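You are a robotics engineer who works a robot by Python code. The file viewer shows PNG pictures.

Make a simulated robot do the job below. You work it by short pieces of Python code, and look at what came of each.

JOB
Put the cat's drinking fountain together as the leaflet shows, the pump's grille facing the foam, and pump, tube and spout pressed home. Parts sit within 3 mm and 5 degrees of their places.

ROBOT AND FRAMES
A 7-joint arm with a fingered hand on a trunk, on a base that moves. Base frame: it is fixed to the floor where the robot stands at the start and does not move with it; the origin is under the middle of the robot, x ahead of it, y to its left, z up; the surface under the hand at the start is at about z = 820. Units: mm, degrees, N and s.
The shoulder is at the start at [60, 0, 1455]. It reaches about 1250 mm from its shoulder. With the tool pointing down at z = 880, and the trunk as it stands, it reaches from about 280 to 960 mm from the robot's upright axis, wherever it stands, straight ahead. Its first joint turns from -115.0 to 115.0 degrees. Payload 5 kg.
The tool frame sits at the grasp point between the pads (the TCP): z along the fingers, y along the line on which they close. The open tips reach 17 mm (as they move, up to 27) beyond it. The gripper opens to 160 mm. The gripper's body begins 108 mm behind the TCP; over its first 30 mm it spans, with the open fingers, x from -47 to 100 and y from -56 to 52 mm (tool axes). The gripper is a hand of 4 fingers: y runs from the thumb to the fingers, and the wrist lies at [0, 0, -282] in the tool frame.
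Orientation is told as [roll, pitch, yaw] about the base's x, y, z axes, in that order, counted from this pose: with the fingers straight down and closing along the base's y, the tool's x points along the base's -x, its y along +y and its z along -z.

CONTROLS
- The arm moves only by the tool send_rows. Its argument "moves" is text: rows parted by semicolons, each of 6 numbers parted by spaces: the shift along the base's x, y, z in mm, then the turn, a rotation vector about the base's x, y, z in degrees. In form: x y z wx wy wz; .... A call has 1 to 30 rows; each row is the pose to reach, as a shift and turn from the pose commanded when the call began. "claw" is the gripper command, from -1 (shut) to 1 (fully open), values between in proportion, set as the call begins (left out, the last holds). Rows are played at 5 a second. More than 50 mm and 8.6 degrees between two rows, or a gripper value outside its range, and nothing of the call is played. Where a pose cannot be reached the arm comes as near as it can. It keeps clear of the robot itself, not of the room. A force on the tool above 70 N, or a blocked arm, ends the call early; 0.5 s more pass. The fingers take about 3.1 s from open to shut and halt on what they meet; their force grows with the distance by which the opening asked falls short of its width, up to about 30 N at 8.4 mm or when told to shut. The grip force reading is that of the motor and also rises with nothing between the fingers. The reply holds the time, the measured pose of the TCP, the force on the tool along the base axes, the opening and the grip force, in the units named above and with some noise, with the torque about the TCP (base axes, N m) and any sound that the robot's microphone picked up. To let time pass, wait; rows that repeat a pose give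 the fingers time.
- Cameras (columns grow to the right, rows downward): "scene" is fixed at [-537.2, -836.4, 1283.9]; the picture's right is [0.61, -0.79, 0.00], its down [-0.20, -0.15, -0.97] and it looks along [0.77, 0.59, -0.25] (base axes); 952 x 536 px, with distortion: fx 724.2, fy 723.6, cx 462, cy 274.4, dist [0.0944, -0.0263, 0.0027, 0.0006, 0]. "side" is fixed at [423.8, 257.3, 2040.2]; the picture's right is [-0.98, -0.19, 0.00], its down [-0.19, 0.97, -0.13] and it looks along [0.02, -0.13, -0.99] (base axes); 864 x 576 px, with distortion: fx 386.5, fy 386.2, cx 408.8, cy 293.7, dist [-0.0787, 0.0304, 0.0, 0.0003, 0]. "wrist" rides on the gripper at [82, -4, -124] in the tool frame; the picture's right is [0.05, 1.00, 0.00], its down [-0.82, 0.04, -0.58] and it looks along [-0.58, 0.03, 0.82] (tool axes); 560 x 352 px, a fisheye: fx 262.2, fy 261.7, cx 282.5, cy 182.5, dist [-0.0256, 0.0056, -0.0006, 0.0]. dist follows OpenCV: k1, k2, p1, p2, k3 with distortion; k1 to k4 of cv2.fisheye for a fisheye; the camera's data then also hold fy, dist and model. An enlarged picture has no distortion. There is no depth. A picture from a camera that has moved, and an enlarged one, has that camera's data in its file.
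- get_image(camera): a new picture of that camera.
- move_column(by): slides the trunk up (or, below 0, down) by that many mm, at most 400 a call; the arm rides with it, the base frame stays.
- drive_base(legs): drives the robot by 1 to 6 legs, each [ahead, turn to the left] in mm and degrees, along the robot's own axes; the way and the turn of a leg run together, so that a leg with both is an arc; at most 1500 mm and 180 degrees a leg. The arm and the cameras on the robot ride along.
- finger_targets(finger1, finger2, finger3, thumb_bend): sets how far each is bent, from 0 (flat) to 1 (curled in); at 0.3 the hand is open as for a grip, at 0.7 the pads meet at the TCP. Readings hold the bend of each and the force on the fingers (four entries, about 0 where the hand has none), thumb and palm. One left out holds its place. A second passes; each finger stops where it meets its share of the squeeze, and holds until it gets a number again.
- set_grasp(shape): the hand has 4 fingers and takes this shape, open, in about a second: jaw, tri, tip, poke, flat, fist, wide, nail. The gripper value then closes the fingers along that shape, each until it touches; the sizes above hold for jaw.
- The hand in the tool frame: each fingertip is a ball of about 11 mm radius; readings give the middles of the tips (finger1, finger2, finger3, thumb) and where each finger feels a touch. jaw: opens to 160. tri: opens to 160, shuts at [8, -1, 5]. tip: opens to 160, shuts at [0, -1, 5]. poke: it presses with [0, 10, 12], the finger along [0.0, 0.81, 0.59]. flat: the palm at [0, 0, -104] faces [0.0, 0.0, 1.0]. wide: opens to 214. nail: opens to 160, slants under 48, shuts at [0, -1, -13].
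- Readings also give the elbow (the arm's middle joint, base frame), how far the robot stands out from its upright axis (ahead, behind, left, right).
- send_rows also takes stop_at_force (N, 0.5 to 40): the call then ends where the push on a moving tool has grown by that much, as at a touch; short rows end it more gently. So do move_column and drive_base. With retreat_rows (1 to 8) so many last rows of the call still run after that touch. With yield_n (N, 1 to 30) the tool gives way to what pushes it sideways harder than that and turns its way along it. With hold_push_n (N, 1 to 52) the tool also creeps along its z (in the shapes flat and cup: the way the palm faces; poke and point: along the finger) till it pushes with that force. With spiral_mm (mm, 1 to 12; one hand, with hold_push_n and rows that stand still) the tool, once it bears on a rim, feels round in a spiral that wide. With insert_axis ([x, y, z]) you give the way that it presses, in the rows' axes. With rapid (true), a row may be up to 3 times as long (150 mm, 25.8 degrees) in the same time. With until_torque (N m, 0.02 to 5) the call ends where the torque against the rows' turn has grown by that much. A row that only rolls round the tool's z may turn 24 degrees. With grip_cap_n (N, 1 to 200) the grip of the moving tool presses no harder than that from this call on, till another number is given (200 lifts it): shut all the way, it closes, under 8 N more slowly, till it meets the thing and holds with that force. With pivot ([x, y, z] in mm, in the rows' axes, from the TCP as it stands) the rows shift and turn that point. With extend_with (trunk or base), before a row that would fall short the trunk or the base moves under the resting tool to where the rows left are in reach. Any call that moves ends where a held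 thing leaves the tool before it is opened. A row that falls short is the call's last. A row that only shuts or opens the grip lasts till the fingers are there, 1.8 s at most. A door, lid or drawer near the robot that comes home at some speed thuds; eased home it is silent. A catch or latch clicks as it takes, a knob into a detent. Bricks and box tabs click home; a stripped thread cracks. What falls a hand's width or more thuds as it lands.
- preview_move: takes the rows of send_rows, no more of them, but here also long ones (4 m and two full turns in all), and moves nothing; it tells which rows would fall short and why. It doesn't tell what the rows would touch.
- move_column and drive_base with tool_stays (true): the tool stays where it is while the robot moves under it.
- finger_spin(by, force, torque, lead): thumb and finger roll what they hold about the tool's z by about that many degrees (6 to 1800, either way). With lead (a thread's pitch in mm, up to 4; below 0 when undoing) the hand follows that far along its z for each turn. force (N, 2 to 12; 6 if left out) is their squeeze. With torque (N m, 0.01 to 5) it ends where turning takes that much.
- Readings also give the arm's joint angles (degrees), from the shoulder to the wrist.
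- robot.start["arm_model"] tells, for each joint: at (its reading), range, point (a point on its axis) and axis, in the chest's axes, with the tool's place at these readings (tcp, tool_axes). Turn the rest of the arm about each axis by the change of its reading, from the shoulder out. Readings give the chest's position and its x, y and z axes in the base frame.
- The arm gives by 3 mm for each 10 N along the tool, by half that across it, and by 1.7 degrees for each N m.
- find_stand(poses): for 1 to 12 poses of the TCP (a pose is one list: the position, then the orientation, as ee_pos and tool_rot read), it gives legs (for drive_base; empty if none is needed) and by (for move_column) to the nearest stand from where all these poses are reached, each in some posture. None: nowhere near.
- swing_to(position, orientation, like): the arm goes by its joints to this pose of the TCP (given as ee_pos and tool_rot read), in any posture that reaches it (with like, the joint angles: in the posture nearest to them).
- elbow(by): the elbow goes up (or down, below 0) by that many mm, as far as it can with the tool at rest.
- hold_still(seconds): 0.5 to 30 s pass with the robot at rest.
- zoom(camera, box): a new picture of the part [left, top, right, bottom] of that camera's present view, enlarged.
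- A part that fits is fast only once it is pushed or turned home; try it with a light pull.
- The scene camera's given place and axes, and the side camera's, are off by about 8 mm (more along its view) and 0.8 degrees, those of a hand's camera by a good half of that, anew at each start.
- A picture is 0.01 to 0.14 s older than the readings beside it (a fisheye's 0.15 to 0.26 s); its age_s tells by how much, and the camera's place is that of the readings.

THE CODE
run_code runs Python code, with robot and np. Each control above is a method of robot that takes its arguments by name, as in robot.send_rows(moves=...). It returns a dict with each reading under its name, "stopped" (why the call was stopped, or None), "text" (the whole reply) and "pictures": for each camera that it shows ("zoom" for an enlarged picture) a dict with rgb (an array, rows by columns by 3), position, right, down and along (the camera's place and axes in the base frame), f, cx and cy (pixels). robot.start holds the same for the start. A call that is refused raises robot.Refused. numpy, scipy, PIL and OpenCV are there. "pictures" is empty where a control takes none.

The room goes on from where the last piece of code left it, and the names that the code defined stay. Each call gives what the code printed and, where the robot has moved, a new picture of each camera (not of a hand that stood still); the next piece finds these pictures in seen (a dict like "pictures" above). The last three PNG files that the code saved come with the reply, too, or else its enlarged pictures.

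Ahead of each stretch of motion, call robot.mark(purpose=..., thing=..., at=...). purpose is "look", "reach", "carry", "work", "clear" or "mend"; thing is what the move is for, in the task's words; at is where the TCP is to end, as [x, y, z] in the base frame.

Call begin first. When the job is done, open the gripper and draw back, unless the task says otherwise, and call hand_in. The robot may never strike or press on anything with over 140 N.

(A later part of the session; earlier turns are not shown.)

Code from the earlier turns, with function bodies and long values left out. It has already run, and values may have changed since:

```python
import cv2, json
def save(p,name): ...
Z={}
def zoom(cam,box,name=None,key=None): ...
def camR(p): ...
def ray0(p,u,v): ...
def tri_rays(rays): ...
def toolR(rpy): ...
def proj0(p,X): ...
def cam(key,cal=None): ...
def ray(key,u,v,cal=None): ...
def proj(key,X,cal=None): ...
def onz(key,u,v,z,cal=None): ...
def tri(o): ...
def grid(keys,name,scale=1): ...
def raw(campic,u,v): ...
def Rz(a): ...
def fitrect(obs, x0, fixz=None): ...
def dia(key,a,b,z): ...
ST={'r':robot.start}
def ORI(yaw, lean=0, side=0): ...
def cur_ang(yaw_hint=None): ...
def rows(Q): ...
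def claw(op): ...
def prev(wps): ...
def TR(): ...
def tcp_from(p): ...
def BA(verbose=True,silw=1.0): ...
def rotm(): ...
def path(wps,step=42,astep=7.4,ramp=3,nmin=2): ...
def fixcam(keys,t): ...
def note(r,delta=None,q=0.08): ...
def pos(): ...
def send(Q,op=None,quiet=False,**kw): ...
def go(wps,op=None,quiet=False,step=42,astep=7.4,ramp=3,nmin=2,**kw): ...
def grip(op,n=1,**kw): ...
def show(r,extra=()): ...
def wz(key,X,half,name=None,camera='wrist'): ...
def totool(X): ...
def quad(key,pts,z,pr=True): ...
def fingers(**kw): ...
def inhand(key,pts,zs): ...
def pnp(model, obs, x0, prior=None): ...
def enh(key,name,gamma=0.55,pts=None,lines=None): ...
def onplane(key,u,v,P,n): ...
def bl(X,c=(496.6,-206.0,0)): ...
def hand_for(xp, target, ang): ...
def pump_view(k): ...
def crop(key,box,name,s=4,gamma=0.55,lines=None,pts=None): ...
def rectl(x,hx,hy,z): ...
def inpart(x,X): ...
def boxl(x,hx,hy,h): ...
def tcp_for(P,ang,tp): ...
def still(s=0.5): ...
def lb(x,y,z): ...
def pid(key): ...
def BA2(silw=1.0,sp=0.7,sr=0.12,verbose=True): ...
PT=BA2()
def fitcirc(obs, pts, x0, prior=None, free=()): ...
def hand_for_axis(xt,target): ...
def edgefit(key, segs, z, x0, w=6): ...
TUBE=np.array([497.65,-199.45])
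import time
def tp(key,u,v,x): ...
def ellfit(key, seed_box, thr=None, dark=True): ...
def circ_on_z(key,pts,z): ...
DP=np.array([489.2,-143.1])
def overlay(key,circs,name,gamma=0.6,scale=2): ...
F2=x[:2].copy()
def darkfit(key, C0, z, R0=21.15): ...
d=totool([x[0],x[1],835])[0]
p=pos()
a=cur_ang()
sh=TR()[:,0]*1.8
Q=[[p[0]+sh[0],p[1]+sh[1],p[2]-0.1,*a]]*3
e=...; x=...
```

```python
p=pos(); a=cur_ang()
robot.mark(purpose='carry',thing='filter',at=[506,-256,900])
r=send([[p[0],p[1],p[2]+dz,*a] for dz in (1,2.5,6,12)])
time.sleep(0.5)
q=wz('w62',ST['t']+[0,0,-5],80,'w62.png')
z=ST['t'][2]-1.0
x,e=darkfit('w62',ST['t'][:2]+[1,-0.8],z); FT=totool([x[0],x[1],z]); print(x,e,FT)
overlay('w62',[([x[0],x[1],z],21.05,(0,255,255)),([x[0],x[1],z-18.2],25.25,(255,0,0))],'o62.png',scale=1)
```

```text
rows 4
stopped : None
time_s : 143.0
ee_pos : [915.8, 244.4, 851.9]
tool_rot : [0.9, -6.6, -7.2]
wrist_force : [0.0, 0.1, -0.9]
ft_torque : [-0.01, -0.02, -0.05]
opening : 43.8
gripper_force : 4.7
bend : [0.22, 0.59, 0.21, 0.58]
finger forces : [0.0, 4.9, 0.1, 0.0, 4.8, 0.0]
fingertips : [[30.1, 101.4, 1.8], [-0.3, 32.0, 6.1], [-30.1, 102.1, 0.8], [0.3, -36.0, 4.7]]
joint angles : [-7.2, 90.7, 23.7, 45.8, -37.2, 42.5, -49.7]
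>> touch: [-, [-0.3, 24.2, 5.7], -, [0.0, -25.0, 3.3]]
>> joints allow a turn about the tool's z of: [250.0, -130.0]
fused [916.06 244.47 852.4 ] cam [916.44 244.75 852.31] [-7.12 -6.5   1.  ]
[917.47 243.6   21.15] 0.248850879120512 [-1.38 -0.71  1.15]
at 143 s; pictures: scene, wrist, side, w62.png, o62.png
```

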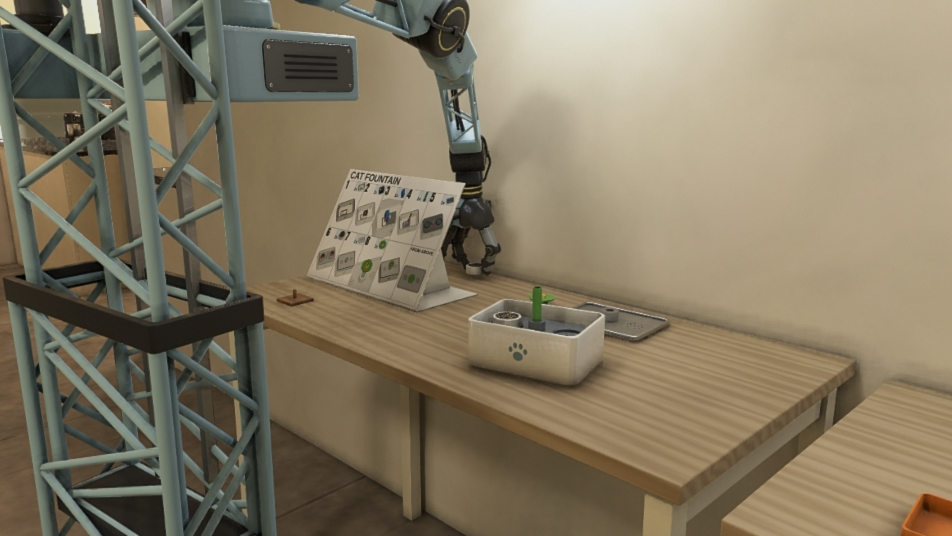

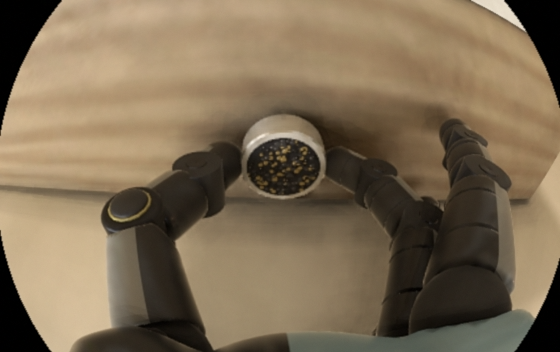

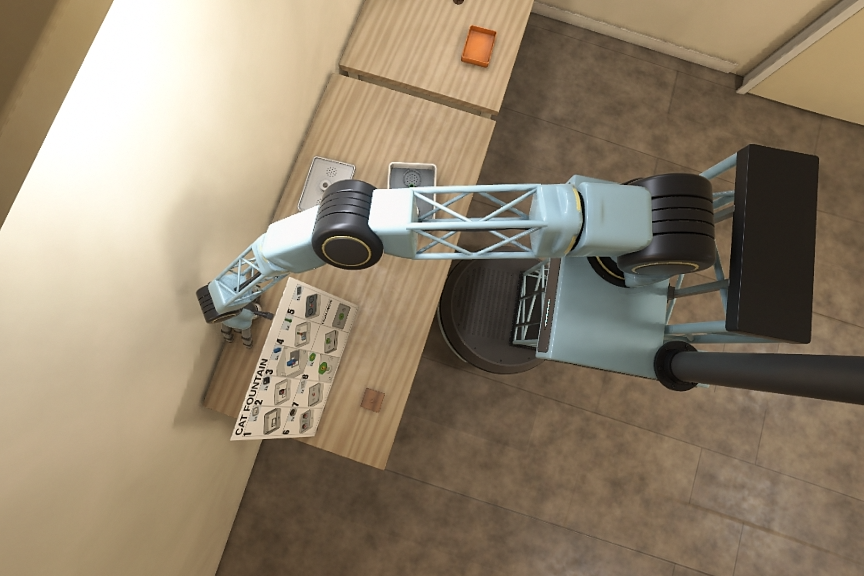

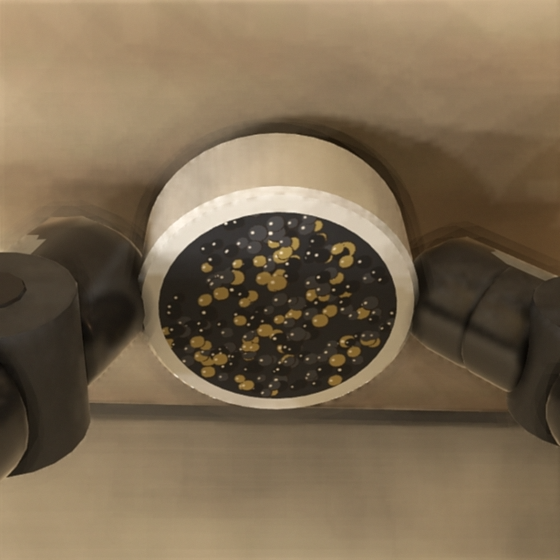

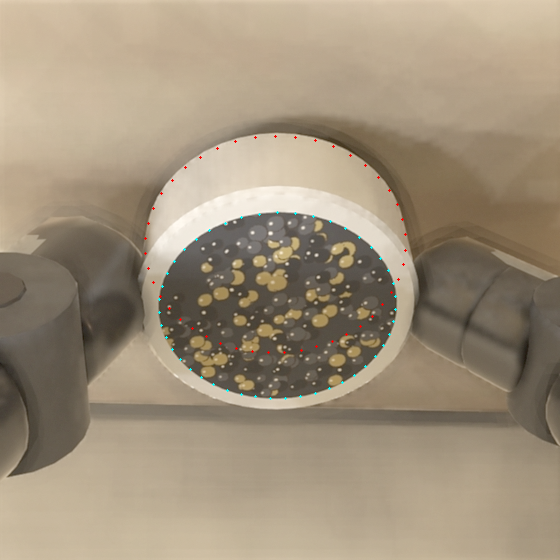

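```python
FT=np.array([-1.2,-0.7,0.9]); A3=[-81.85,-6.5,1.0]; DM=np.array([505.4,-255.8])
t=tcp_for([*DM,880.4+19.2+28],A3,FT); print(t)
robot.mark(purpose='carry',thing='filter',at=[round(t[0]),round(t[1]),900])
r=go([[911,228,885,-7.3,-6.5,1],[895,140,920,-7.3,-6.5,1],[865,40,948,-12,-6.5,1],[730,-150,975,-45,-6.5,1],[580,-250,965,-74,-6.5,1],[t[0]+8,t[1],948,*A3],t],step=40)
time.sleep(0.5)
q=wz('w63',[*DM,890],55,'w63.png')
Fc=ST['t']+TR()@FT; print(Fc)
overlay('w63',[([*DM,887.4],27.3,(255,0,0)),([*DM,887.4],29,(255,255,0)),(Fc,21.1,(0,255,255)),(Fc-[0,0,19.2],25.25,(0,0,255))],'o63.png')
```

```text
[ 505.89 -254.42  928.37  -81.85   -6.5     1.  ]
rows 22
stopped : None
time_s : 147.8
ee_pos : [505.9, -254.1, 927.8]
tool_rot : [0.8, -6.4, -82.0]
wrist_force : [0.7, 0.5, -0.4]
ft_torque : [0.02, 0.0, -0.02]
opening : 43.9
gripper_force : 5.3
bend : [0.22, 0.59, 0.22, 0.59]
finger forces : [0.1, 5.0, 0.0, 0.0, 4.9, 0.0]
fingertips : [[30.1, 101.4, 1.8], [-0.3, 32.0, 6.1], [-30.2, 100.7, 1.0], [0.3, -36.0, 4.7]]
joint angles : [19.4, 60.4, -8.2, 120.8, -21.6, -5.4, -9.7]
>> touch: [-, [0.8, 24.2, 5.5], -, [-0.1, -24.8, 4.1]]
>> joints allow a turn about the tool's z of: [320.0, -250.0]
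fused [ 505.64 -254.8   928.5 ] cam [ 504.95 -256.14  929.41] [-81.81  -6.33   0.89]
[ 505.14 -256.18  927.73]
at 148 s; pictures: scene, wrist, side, w63.png, o63.png
```

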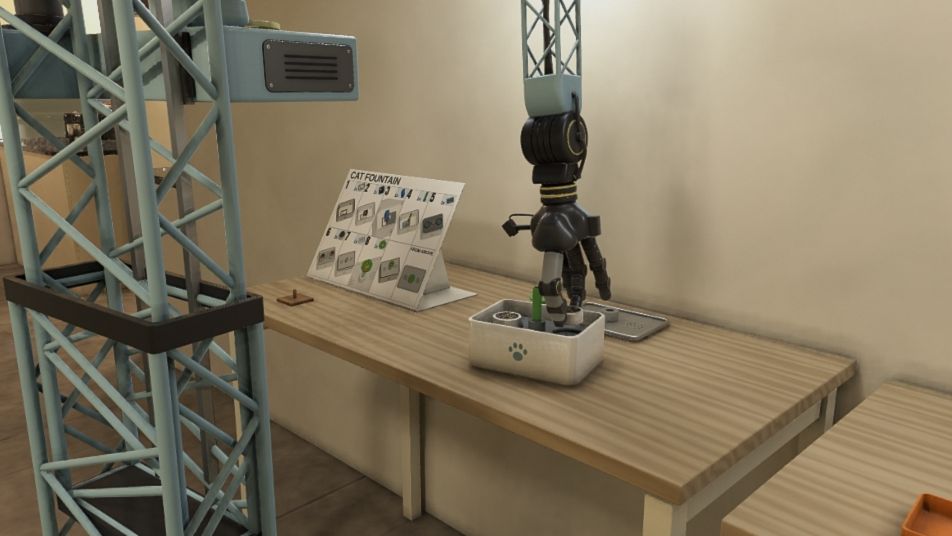

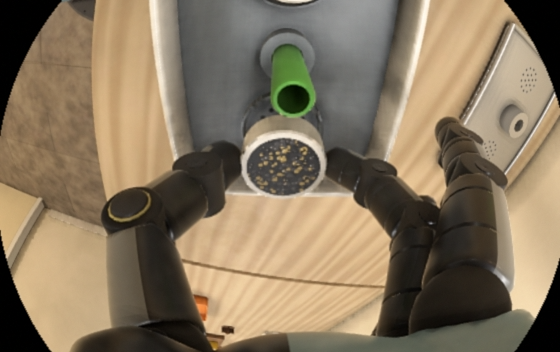

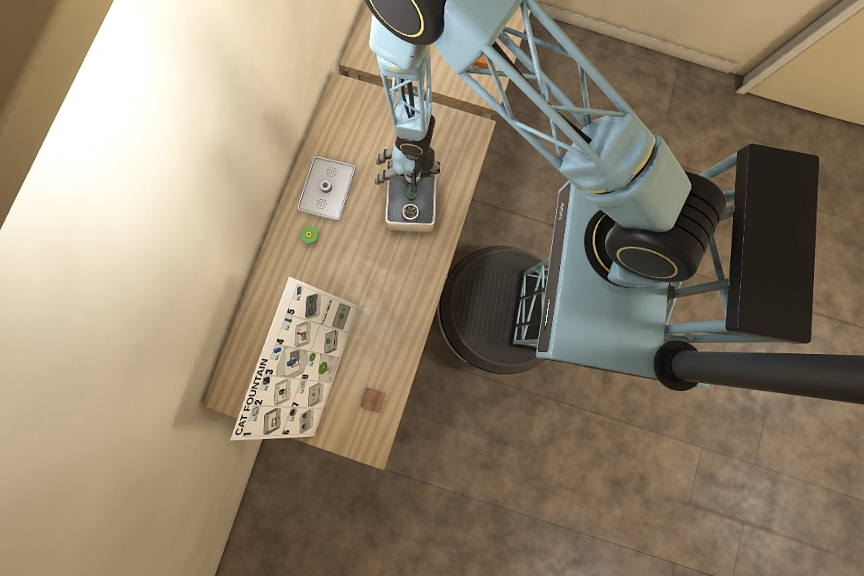

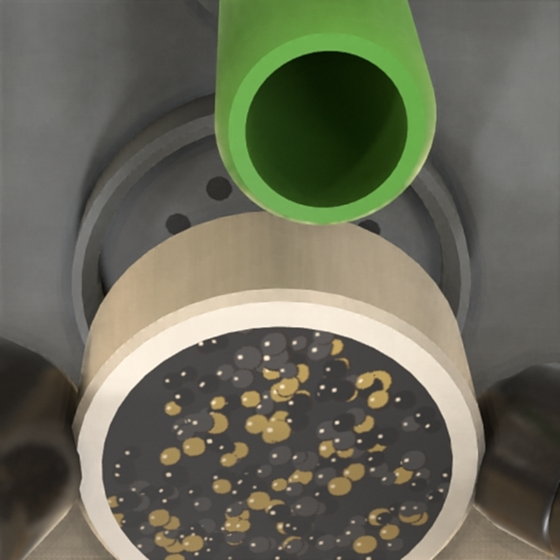

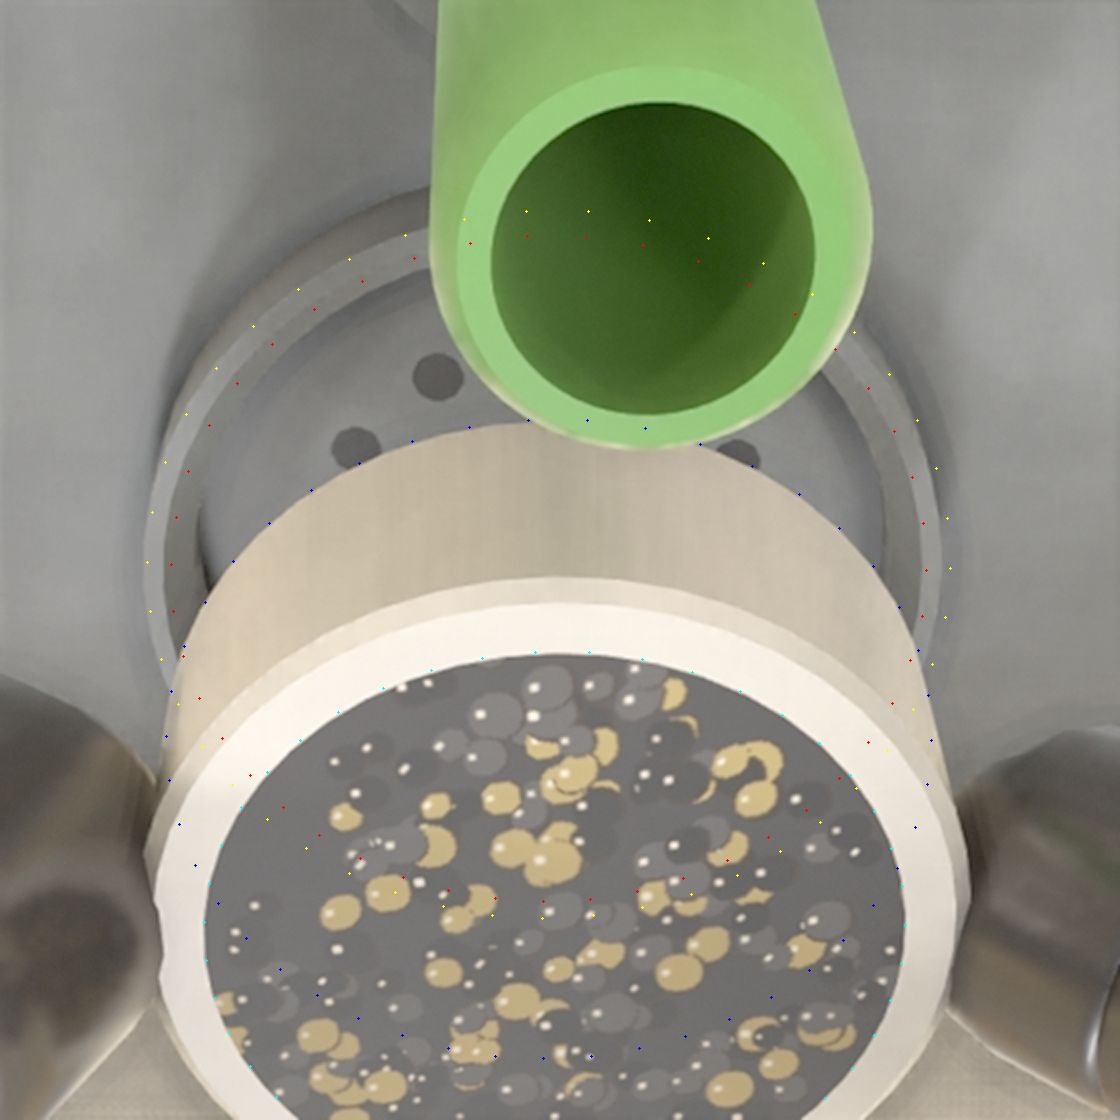

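```python
p=pos(); a=cur_ang()
robot.mark(purpose='carry',thing='filter',at=[505.5,-254.5,900])
Q=[[p[0]-0.15,p[1]+0.4,z,*a] for z in [921,914,910,907,905,903,901.5,900,899]]
r=send(Q,stop_at_force=2.0)
time.sleep(0.5)
q=wz('w64',[*DM,890],60,'w64.png')
```

```text
rows 9
stopped : stopped in row 9: the force on the tool changed by as much as was asked; the commanded pose now lies on the row's line, as far along as the tool got
time_s : 150.3
ee_pos : [506.2, -254.2, 900.5]
tool_rot : [0.9, -6.4, -81.9]
wrist_force : [0.1, 0.0, 1.4]
ft_torque : [0.02, -0.04, 0.0]
opening : 43.9
gripper_force : 4.7
bend : [0.22, 0.59, 0.22, 0.59]
finger forces : [0.0, 6.3, 0.0, 0.0, 5.2, 0.0]
fingertips : [[30.1, 101.4, 1.8], [-0.3, 32.0, 6.1], [-30.2, 100.7, 1.0], [0.3, -36.0, 4.7]]
joint angles : [19.0, 63.7, -8.5, 119.0, -21.1, -7.0, -9.6]
>> touch: [-, [0.0, 25.2, 8.0], -, [0.6, -24.9, 5.2]]
>> joints allow a turn about the tool's z of: [320.0, -250.0]
>> stopped in row 9: the force on the tool changed by as much as was asked; the commanded pose now lies on the row's line, as far along as the tool got
fused [ 505.36 -255.09  901.07] cam [ 504.52 -255.98  901.64] [-81.78  -6.41   0.88]
at 150 s; pictures: scene, wrist, side, w64.png
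```

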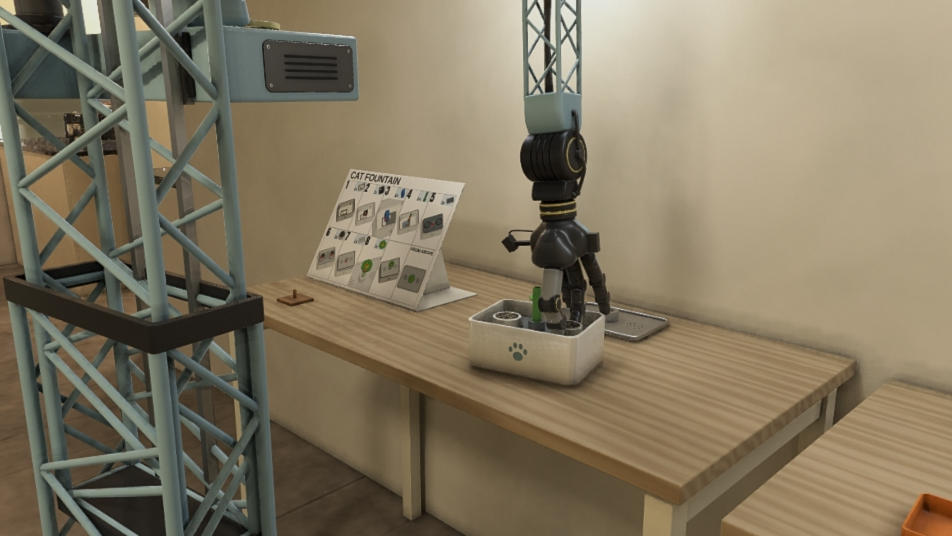

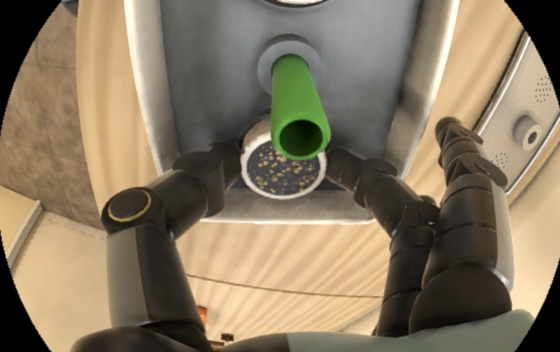

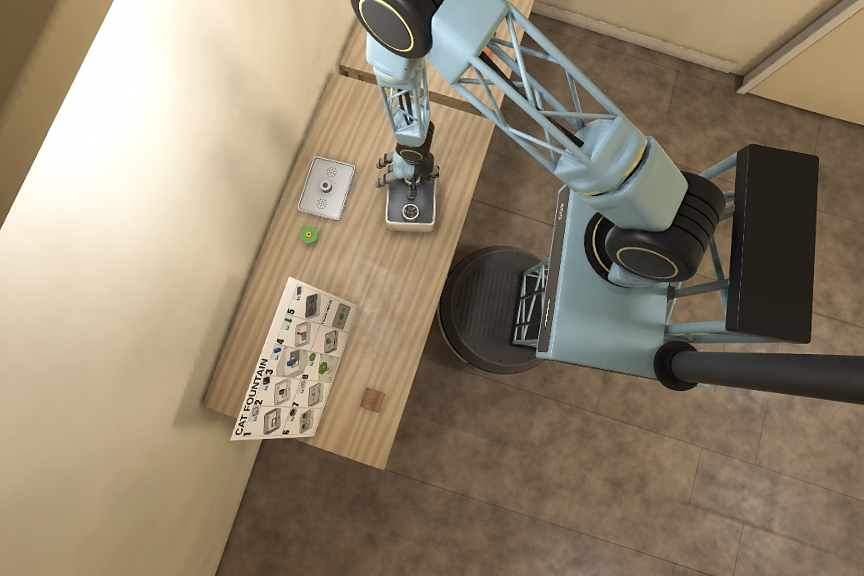

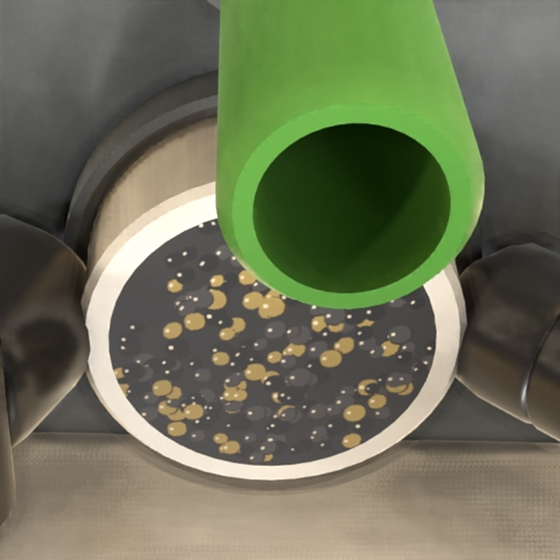

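```python
q=wz('s65',PT['lid_boss']-[0,0,15],42,'s65.png',camera='side')
q=wz('c65',PT['lid_boss']-[0,0,15],30,'c65.png',camera='scene')
q=wz('w65',PT['lid_boss']-[0,0,15],75,'w65.png')
for k,pts in [('w63',[(245.5,129),(407.5,129),(328,51),(324,207)]),('w64',[(253,208),(449,208),(357,124),(348,293)])]:
    for z in (958,958.8,959.6): print(k,z,circ_on_z(k,pts,z))
```

```text
w63 958 (array([ 497.3 , -200.67,    5.86]), np.float64(0.016993292526290872))
w63 958.8 (array([ 497.19, -200.34,    5.8 ]), np.float64(0.016835924574393448))
w63 959.6 (array([ 497.08, -200.01,    5.75]), np.float64(0.016678556621515312))
w64 958 (array([ 497.48, -200.37,    5.84]), np.float64(0.001267610023173499))
w64 958.8 (array([ 497.31, -199.9 ,    5.76]), np.float64(0.0012503736499556819))
w64 959.6 (array([ 497.13, -199.42,    5.68]), np.float64(0.0012331372767511136))
at 150 s; pictures: s65.png, c65.png, w65.png
```

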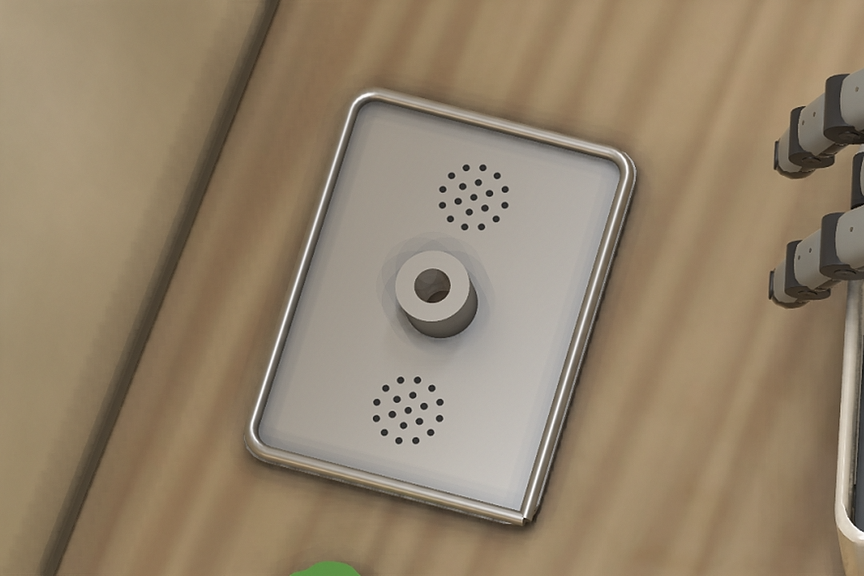

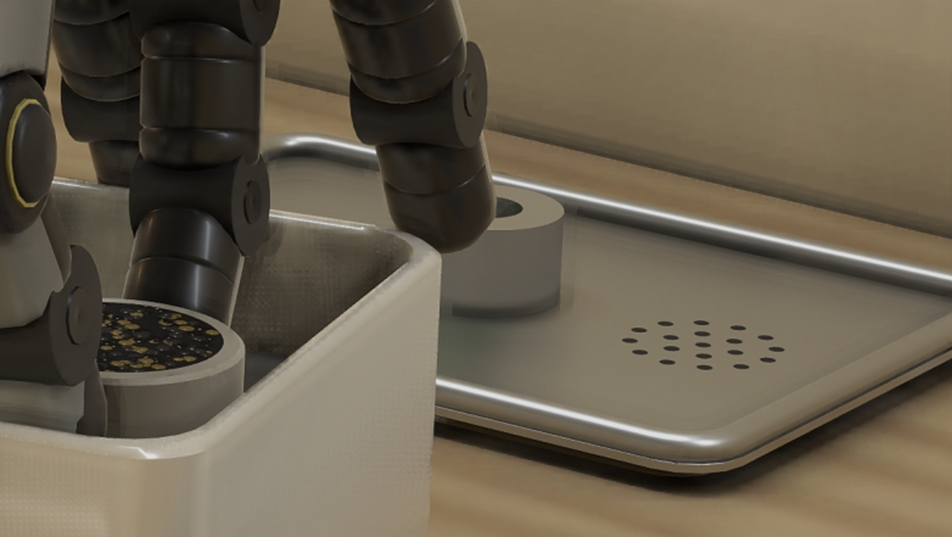

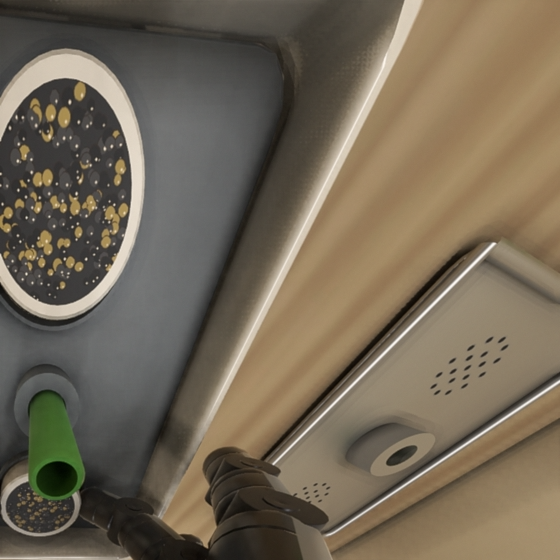

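```python
print('corner',tri([('s65',526,517),('w65',492,246),('w58',229,213)]))
print('boss',tri([('s65',432.5,286),('w65',401.5,455.5),('w58',153.5,398)]))
print('hp',tri([('s65',408.5,410.5),('w65',468.5,368),('w58',268.5,391)]))
print('hm',tri([('s65',473.5,197.5),('c65',703,345),('w58',104.5,399)]))
C=tri([('s65',526,517),('w65',492,246),('w58',229,213)]); C=C[0] if isinstance(C,tuple) else C
q=wz('s66',C,8,'s66.png',camera='side')
q=wz('w66',C,14,'w66.png')
```

```text
corner (array([714.86, -97.13, 830.52]), [0.9146523940271979, 0.22477792646603748, 0.8491566274560958])
boss (array([ 779.25, -197.28,  847.9 ]), [0.7627215785961745, 1.029479702215959, 0.5033603880196127])
hp (array([ 783.41, -140.77,  827.86]), [0.2043119731906482, 1.0797709586070392, 0.9565654395624642])
hm (array([ 775.3 , -254.86,  828.48]), [0.8741716127163346, 0.7710256642994482, 1.1237323809951965])
at 150 s; pictures: s66.png, w66.png
```

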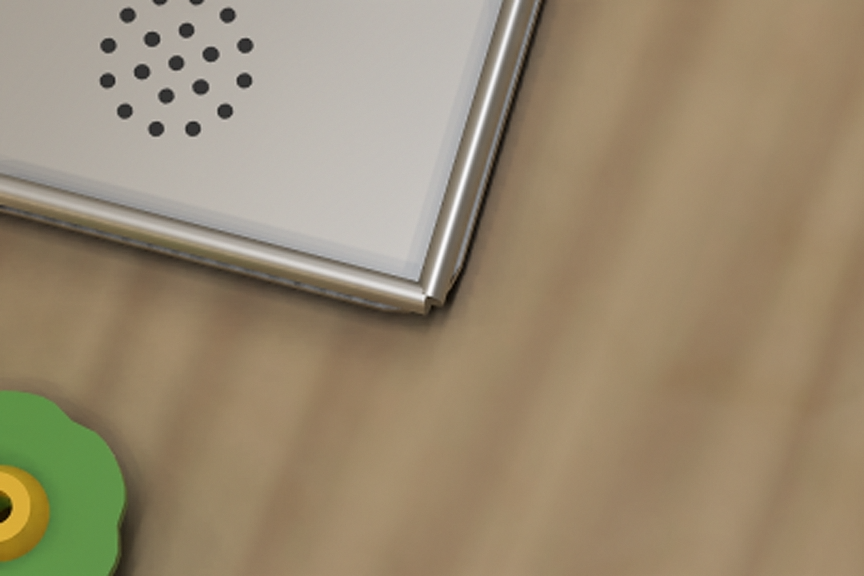

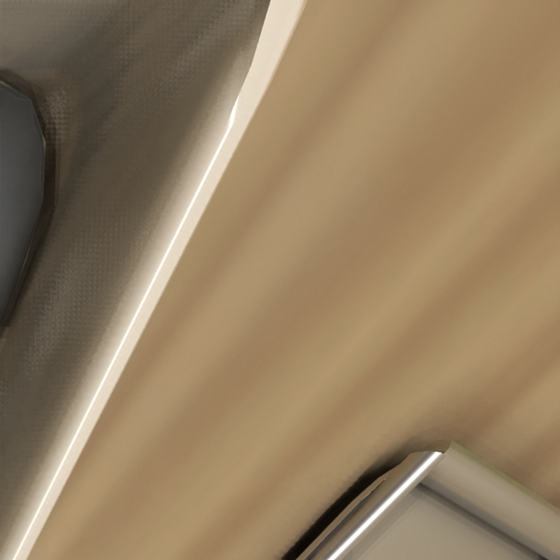

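```python
p=pos(); a=cur_ang()
robot.mark(purpose='clear',thing='filter',at=[round(p[0]),round(p[1]),925])
r=send([[*p,*a]]*2+[[p[0],p[1],p[2]+6,*a],[p[0],p[1],p[2]+20,*a]],op=62,quiet=True); print(r['stopped'],r['wrist_force'],r['opening'])
q=wz('w67',[*DM,890],60,'w67.png')
LB=np.array([779.7,-197.6,848.0]); AL=[-3.9,0,2.3]
t=tcp_for(LB,AL,[0,-1.0,0.8]); print(t)
p=pos()
robot.mark(purpose='reach',thing='lid',at=[round(v) for v in t[:3]])
if r['stopped'] is None:
    r=go([[p[0]+8,p[1]-1,950,-81,-6,1],[610,-245,962,-55,-4,1.4],[730,-212,930,-18,-1,2],[t[0]-3,t[1]-1,895,*AL],[t[0],t[1],880,*AL]],op=52,step=42)
    time.sleep(0.5)
    q=wz('w68',LB,60,'w68.png')
    q=wz('s68',[*TUBE,890],45,'s68.png',camera='side')
```

```text
None [1.1, 0.5, 0.6] 60.9
[ 779.77 -196.64  848.84   -3.9     0.      2.3 ]
rows 14
stopped : None
time_s : 155.9
ee_pos : [779.9, -194.8, 880.5]
tool_rot : [2.7, 0.4, -4.1]
wrist_force : [0.8, -0.3, -0.2]
ft_torque : [0.01, -0.03, 0.0]
opening : 52.2
gripper_force : 0.0
bend : [0.02, 0.57, 0.01, 0.57]
finger forces : [0.0, 0.0, 0.0, 0.0, 0.1, 0.0]
fingertips : [[30.2, 122.4, -13.4], [0.2, 37.9, 6.1], [-30.8, 124.6, -13.8], [-0.3, -38.3, 4.6]]
joint angles : [34.1, 79.0, 28.6, 77.1, -46.8, 36.4, -72.8]
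>> joints allow a turn about the tool's z of: [310.0, -110.0]
fused [ 779.79 -195.68  880.87] cam [ 779.71 -194.95  882.71] [-4.06  0.37  2.8 ]
at 156 s; pictures: scene, wrist, side, w67.png, w68.png, s68.png
```

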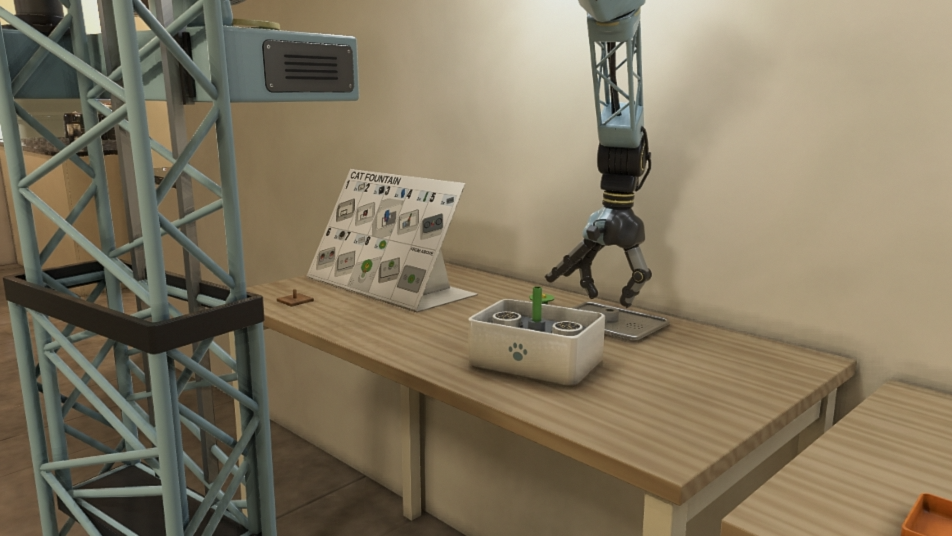

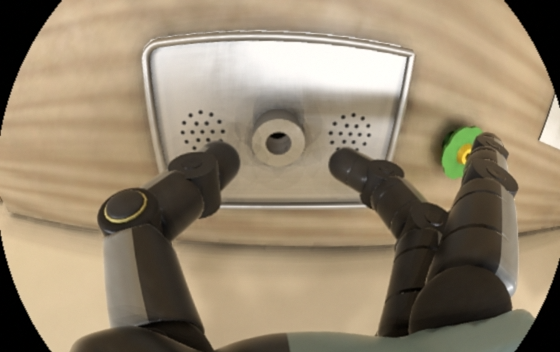

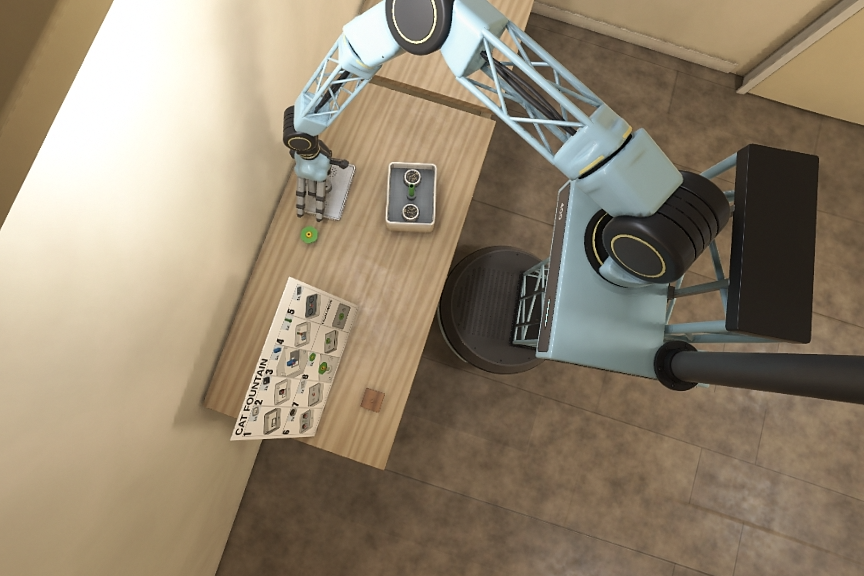

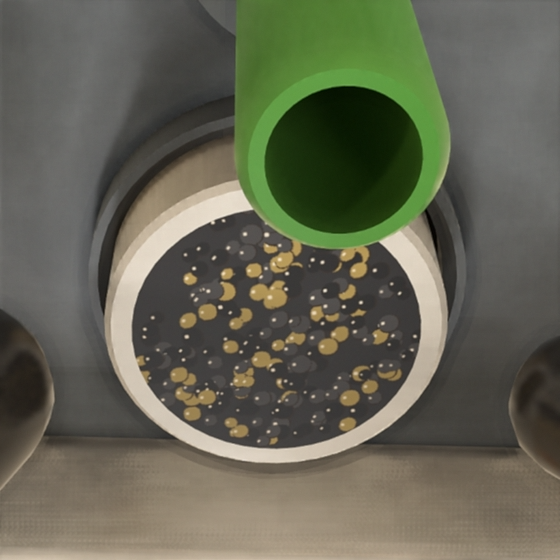

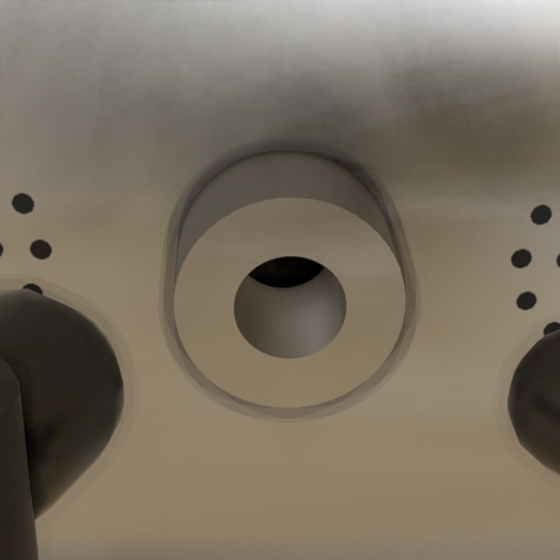

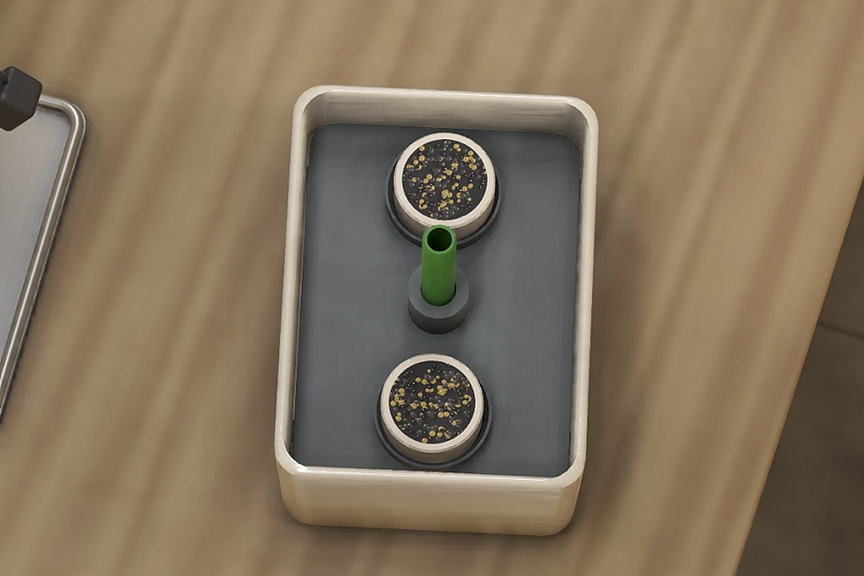

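```python
q=wz('c68',[*TUBE,900],45,'c68.png',camera='scene')
overlay('c68',[([*DP,899.6],24.0,(255,0,0)),([*DM,899.6],24.0,(255,0,0)),([*TUBE,958.8],7.2,(255,0,0))],'c68.png',gamma=0.8,scale=1)
for z in (847,848,849):
    print(z,circ_on_z('w68',[(174,302),(405.5,302),(290,197.5),(290,407.5)],z),circ_on_z('w68',[(234,307),(346.5,307),(290,256.5),(290,358)],z))
print(tri([('s65',432.5,286),('w65',401.5,455.5),('w58',153.5,398),('w68',290,308)]))
q=wz('c69',[650,380,920],45,'c69.png',camera='scene')
q=wz('w69',LB-[0,0,20],150,'w69.png')
```

```text
847 (array([ 781.04, -197.77,   17.97]), np.float64(0.0066830696928735535)) (array([ 781.05, -197.76,    8.73]), np.float64(0.02110055971117628))
848 (array([ 780.54, -197.8 ,   17.86]), np.float64(0.0066411305725494465)) (array([ 780.55, -197.79,    8.67]), np.float64(0.020968144656812834))
849 (array([ 780.04, -197.82,   17.75]), np.float64(0.00659919145219505)) (array([ 780.05, -197.81,    8.62]), np.float64(0.020835729604239638))
(array([ 779.6 , -197.48,  847.86]), [0.41945235471386, 1.254691008722627, 0.681575912734509, 0.8840371607775259])
at 156 s; pictures: c68.png, c69.png, w69.png
```

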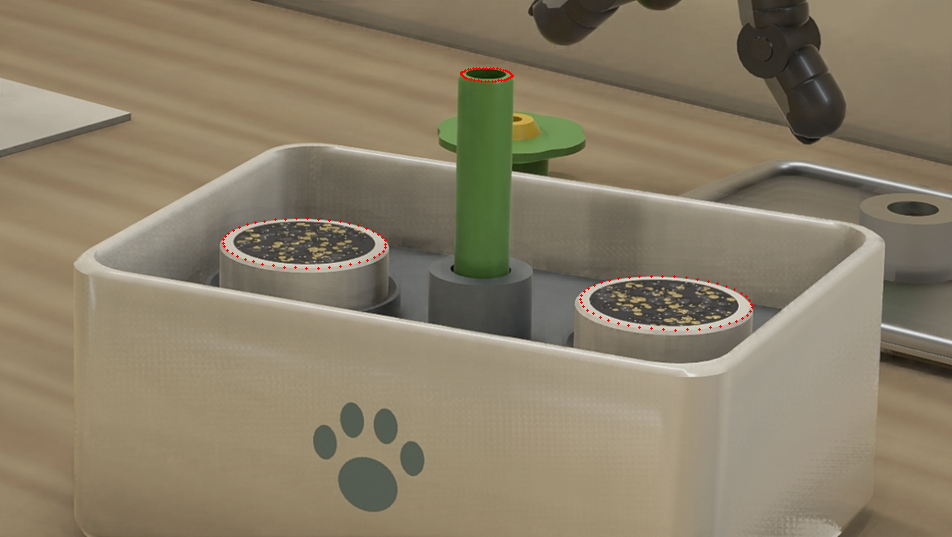

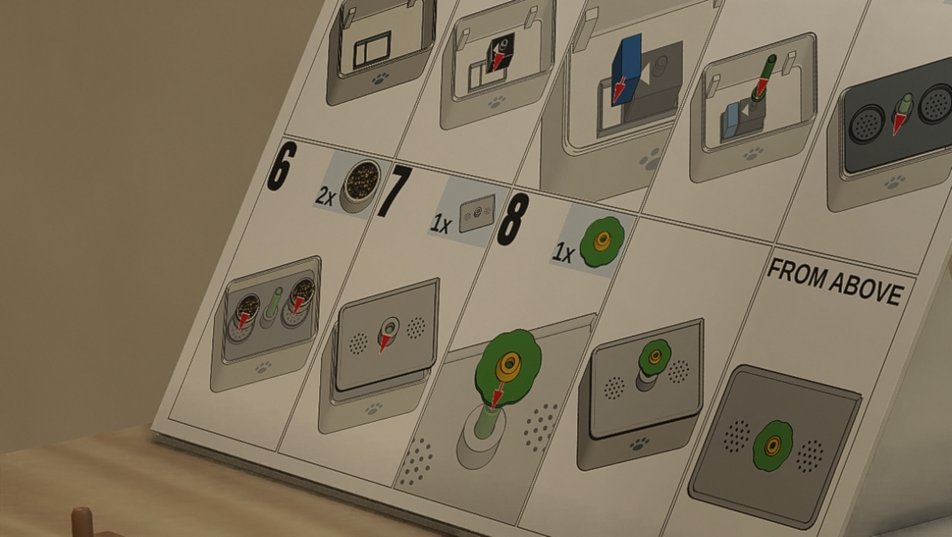

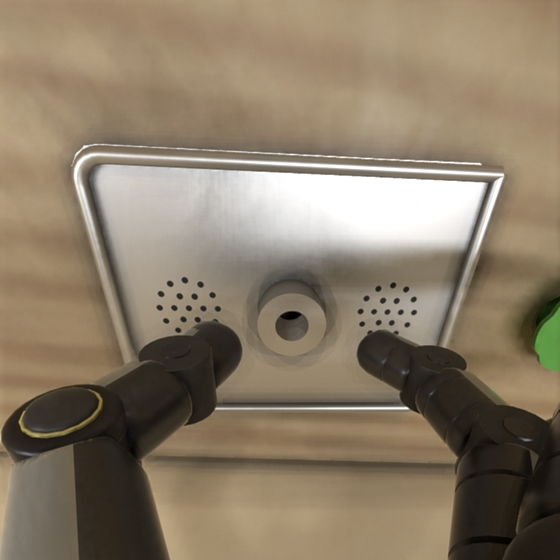

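```python
LB=np.array([780.2,-197.8,848.0])
t=tcp_for(LB,AL,[0,-0.8,1.0]); print(t)
r=go([t],step=14,stop_at_force=2.5)
time.sleep(0.5)
q=wz('w70',LB,60,'w70.png')
q=wz('c70',LB-[0,0,8],22,'c70.png',camera='scene')
```

```text
[ 780.25 -197.04  849.03   -3.9     0.      2.3 ]
rows 5
stopped : None
time_s : 157.8
ee_pos : [780.4, -197.6, 848.5]
tool_rot : [2.0, -0.5, -3.7]
wrist_force : [-0.3, -0.1, 0.2]
ft_torque : [0.02, -0.03, 0.0]
opening : 52.2
gripper_force : 0.1
bend : [0.02, 0.57, 0.01, 0.57]
finger forces : [0.1, 0.0, 0.1, 0.0, 0.0, 0.0]
fingertips : [[30.2, 122.4, -13.4], [0.2, 37.9, 6.1], [-30.8, 124.6, -13.8], [-0.3, -38.3, 4.6]]
joint angles : [33.0, 81.8, 27.1, 74.8, -47.7, 34.6, -72.8]
>> joints allow a turn about the tool's z of: [310.0, -110.0]
fused [ 780.29 -197.3   849.22] cam [ 780.32 -197.78  850.52] [-3.5  -0.35  1.94]
at 158 s; pictures: scene, wrist, side, w70.png, c70.png
```

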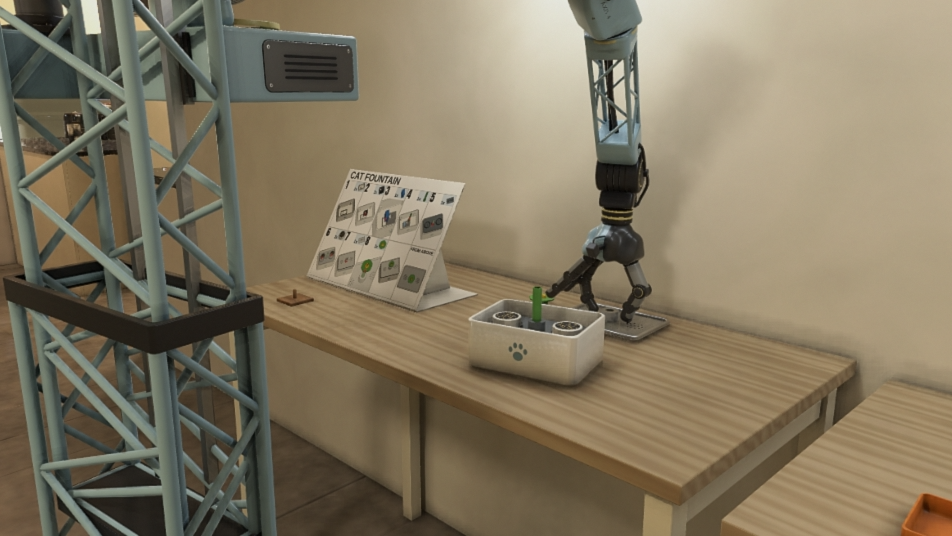

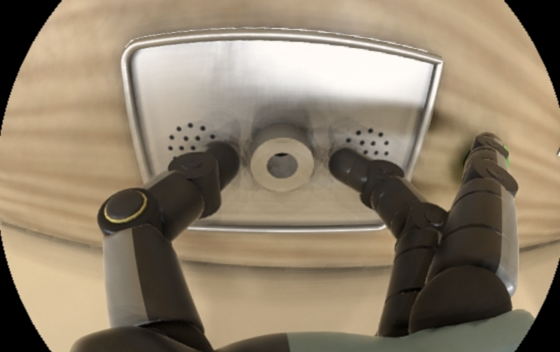

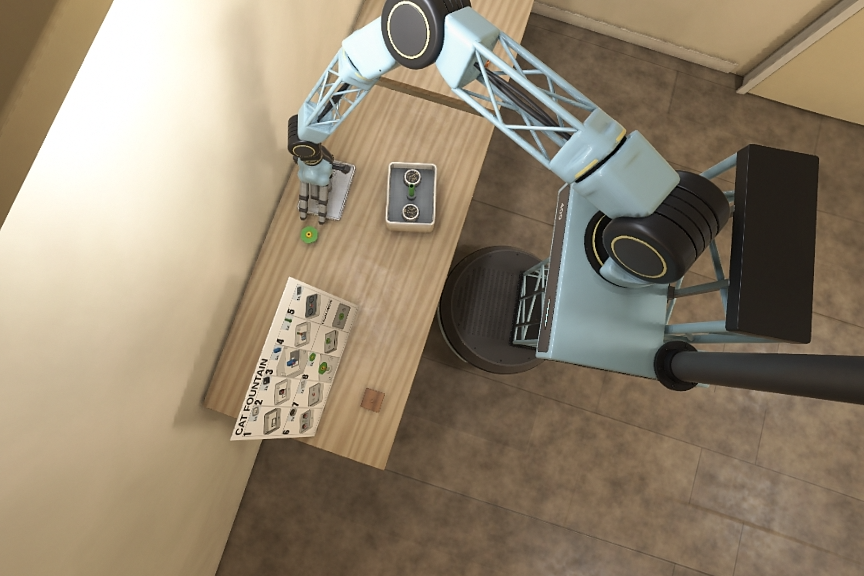

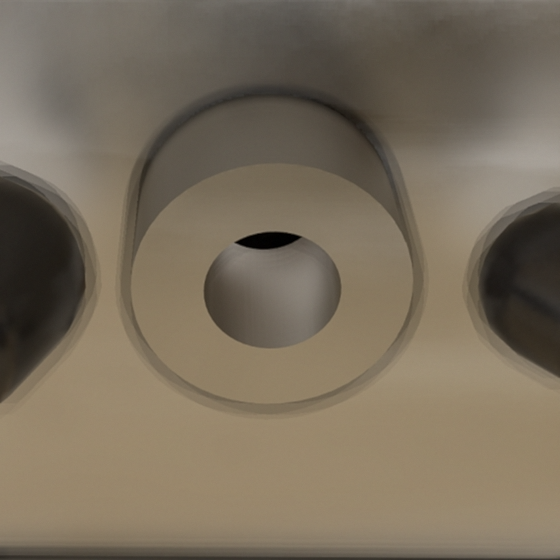

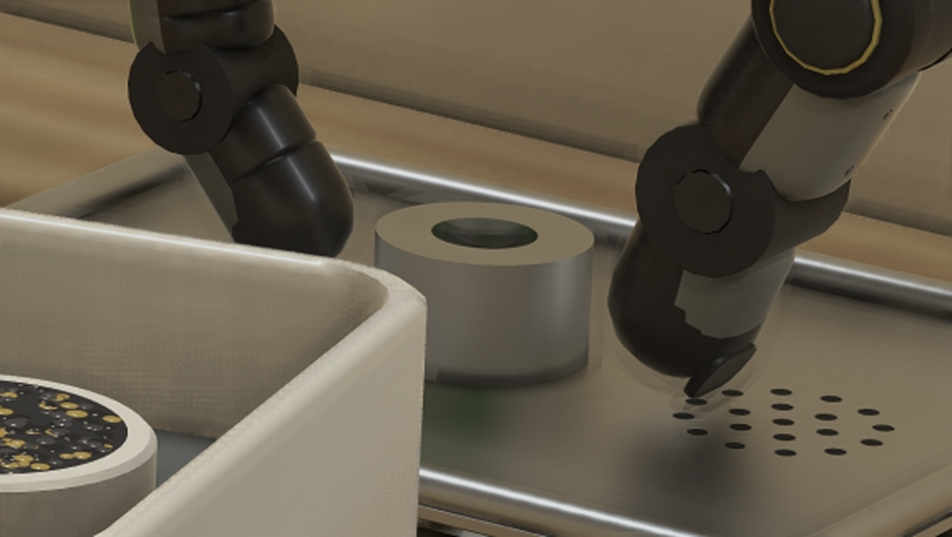

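```python
for z in (847,848,849):
    x,e=circ_on_z('w70',[(131,283),(413,283),(274,163),(272,403.5)],z); x2,e=circ_on_z('w70',[(204,290),(341.5,290),(273,232),(272,348.5)],z)
    print(z,x,x2,totool([x[0],x[1],z]),totool([x[0],x[1],z-4.5]))
print(tri([('w68',290,308),('w70',272.5,291),('c70',484,232.5)]))
```

```text
847 [ 780.21 -198.59   18.12] [ 780.29 -198.55    8.83] [ 0.02 -1.36  2.18] [ 0.05 -1.52  6.68]
848 [ 779.58 -198.62   17.98] [ 779.66 -198.58    8.77] [ 0.64 -1.4   1.17] [ 0.66 -1.55  5.67]
849 [ 778.96 -198.65   17.83] [ 779.03 -198.61    8.7 ] [ 1.25 -1.43  0.17] [ 1.28 -1.59  4.66]
(array([ 779.67, -198.07,  848.34]), [0.5675638192601772, 0.6556309588110836, 0.384773184543337])
at 158 s; pictures: none, as the robot has not moved
```

```python
p=pos(); a=cur_ang(); sh=TR()@np.array([0.7,-0.6,0.0])
Q=[[p[0]+sh[0],p[1]+sh[1],p[2]-0.1,*a]]*3
r=send(Q,op=0,grip_cap_n=8)
time.sleep(0.5)
q=wz('w71',LB,60,'w71.png')
q=wz('w72',LB-[0,0,20],150,'w72.png')
```

```text
rows 3
stopped : None
time_s : 159.9
ee_pos : [779.5, -198.0, 848.6]
tool_rot : [2.0, -0.5, -3.7]
wrist_force : [-0.4, 0.4, 0.5]
ft_torque : [-0.02, 0.0, 0.0]
opening : 32.0
gripper_force : 7.8
bend : [0.2, 0.63, 0.18, 0.62]
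finger forces : [0.0, 7.1, 0.0, 0.1, 6.6, 0.1]
fingertips : [[29.9, 102.4, 0.6], [-0.2, 25.6, 6.0], [-29.7, 105.3, 0.0], [0.3, -28.5, 4.7]]
joint angles : [33.0, 81.8, 27.0, 74.9, -47.7, 34.5, -72.7]
>> mean force: [0.07, 0.71, -0.13]
>> touch: [-, [0.0, 17.4, 5.4], -, [-0.6, -19.5, 3.9]]
>> joints allow a turn about the tool's z of: [310.0, -110.0]
fused [ 779.57 -197.94  849.  ] cam [ 779.69 -198.24  848.84] [-3.57 -0.3   1.91]
at 160 s; pictures: scene, wrist, side, w71.png, w72.png
```

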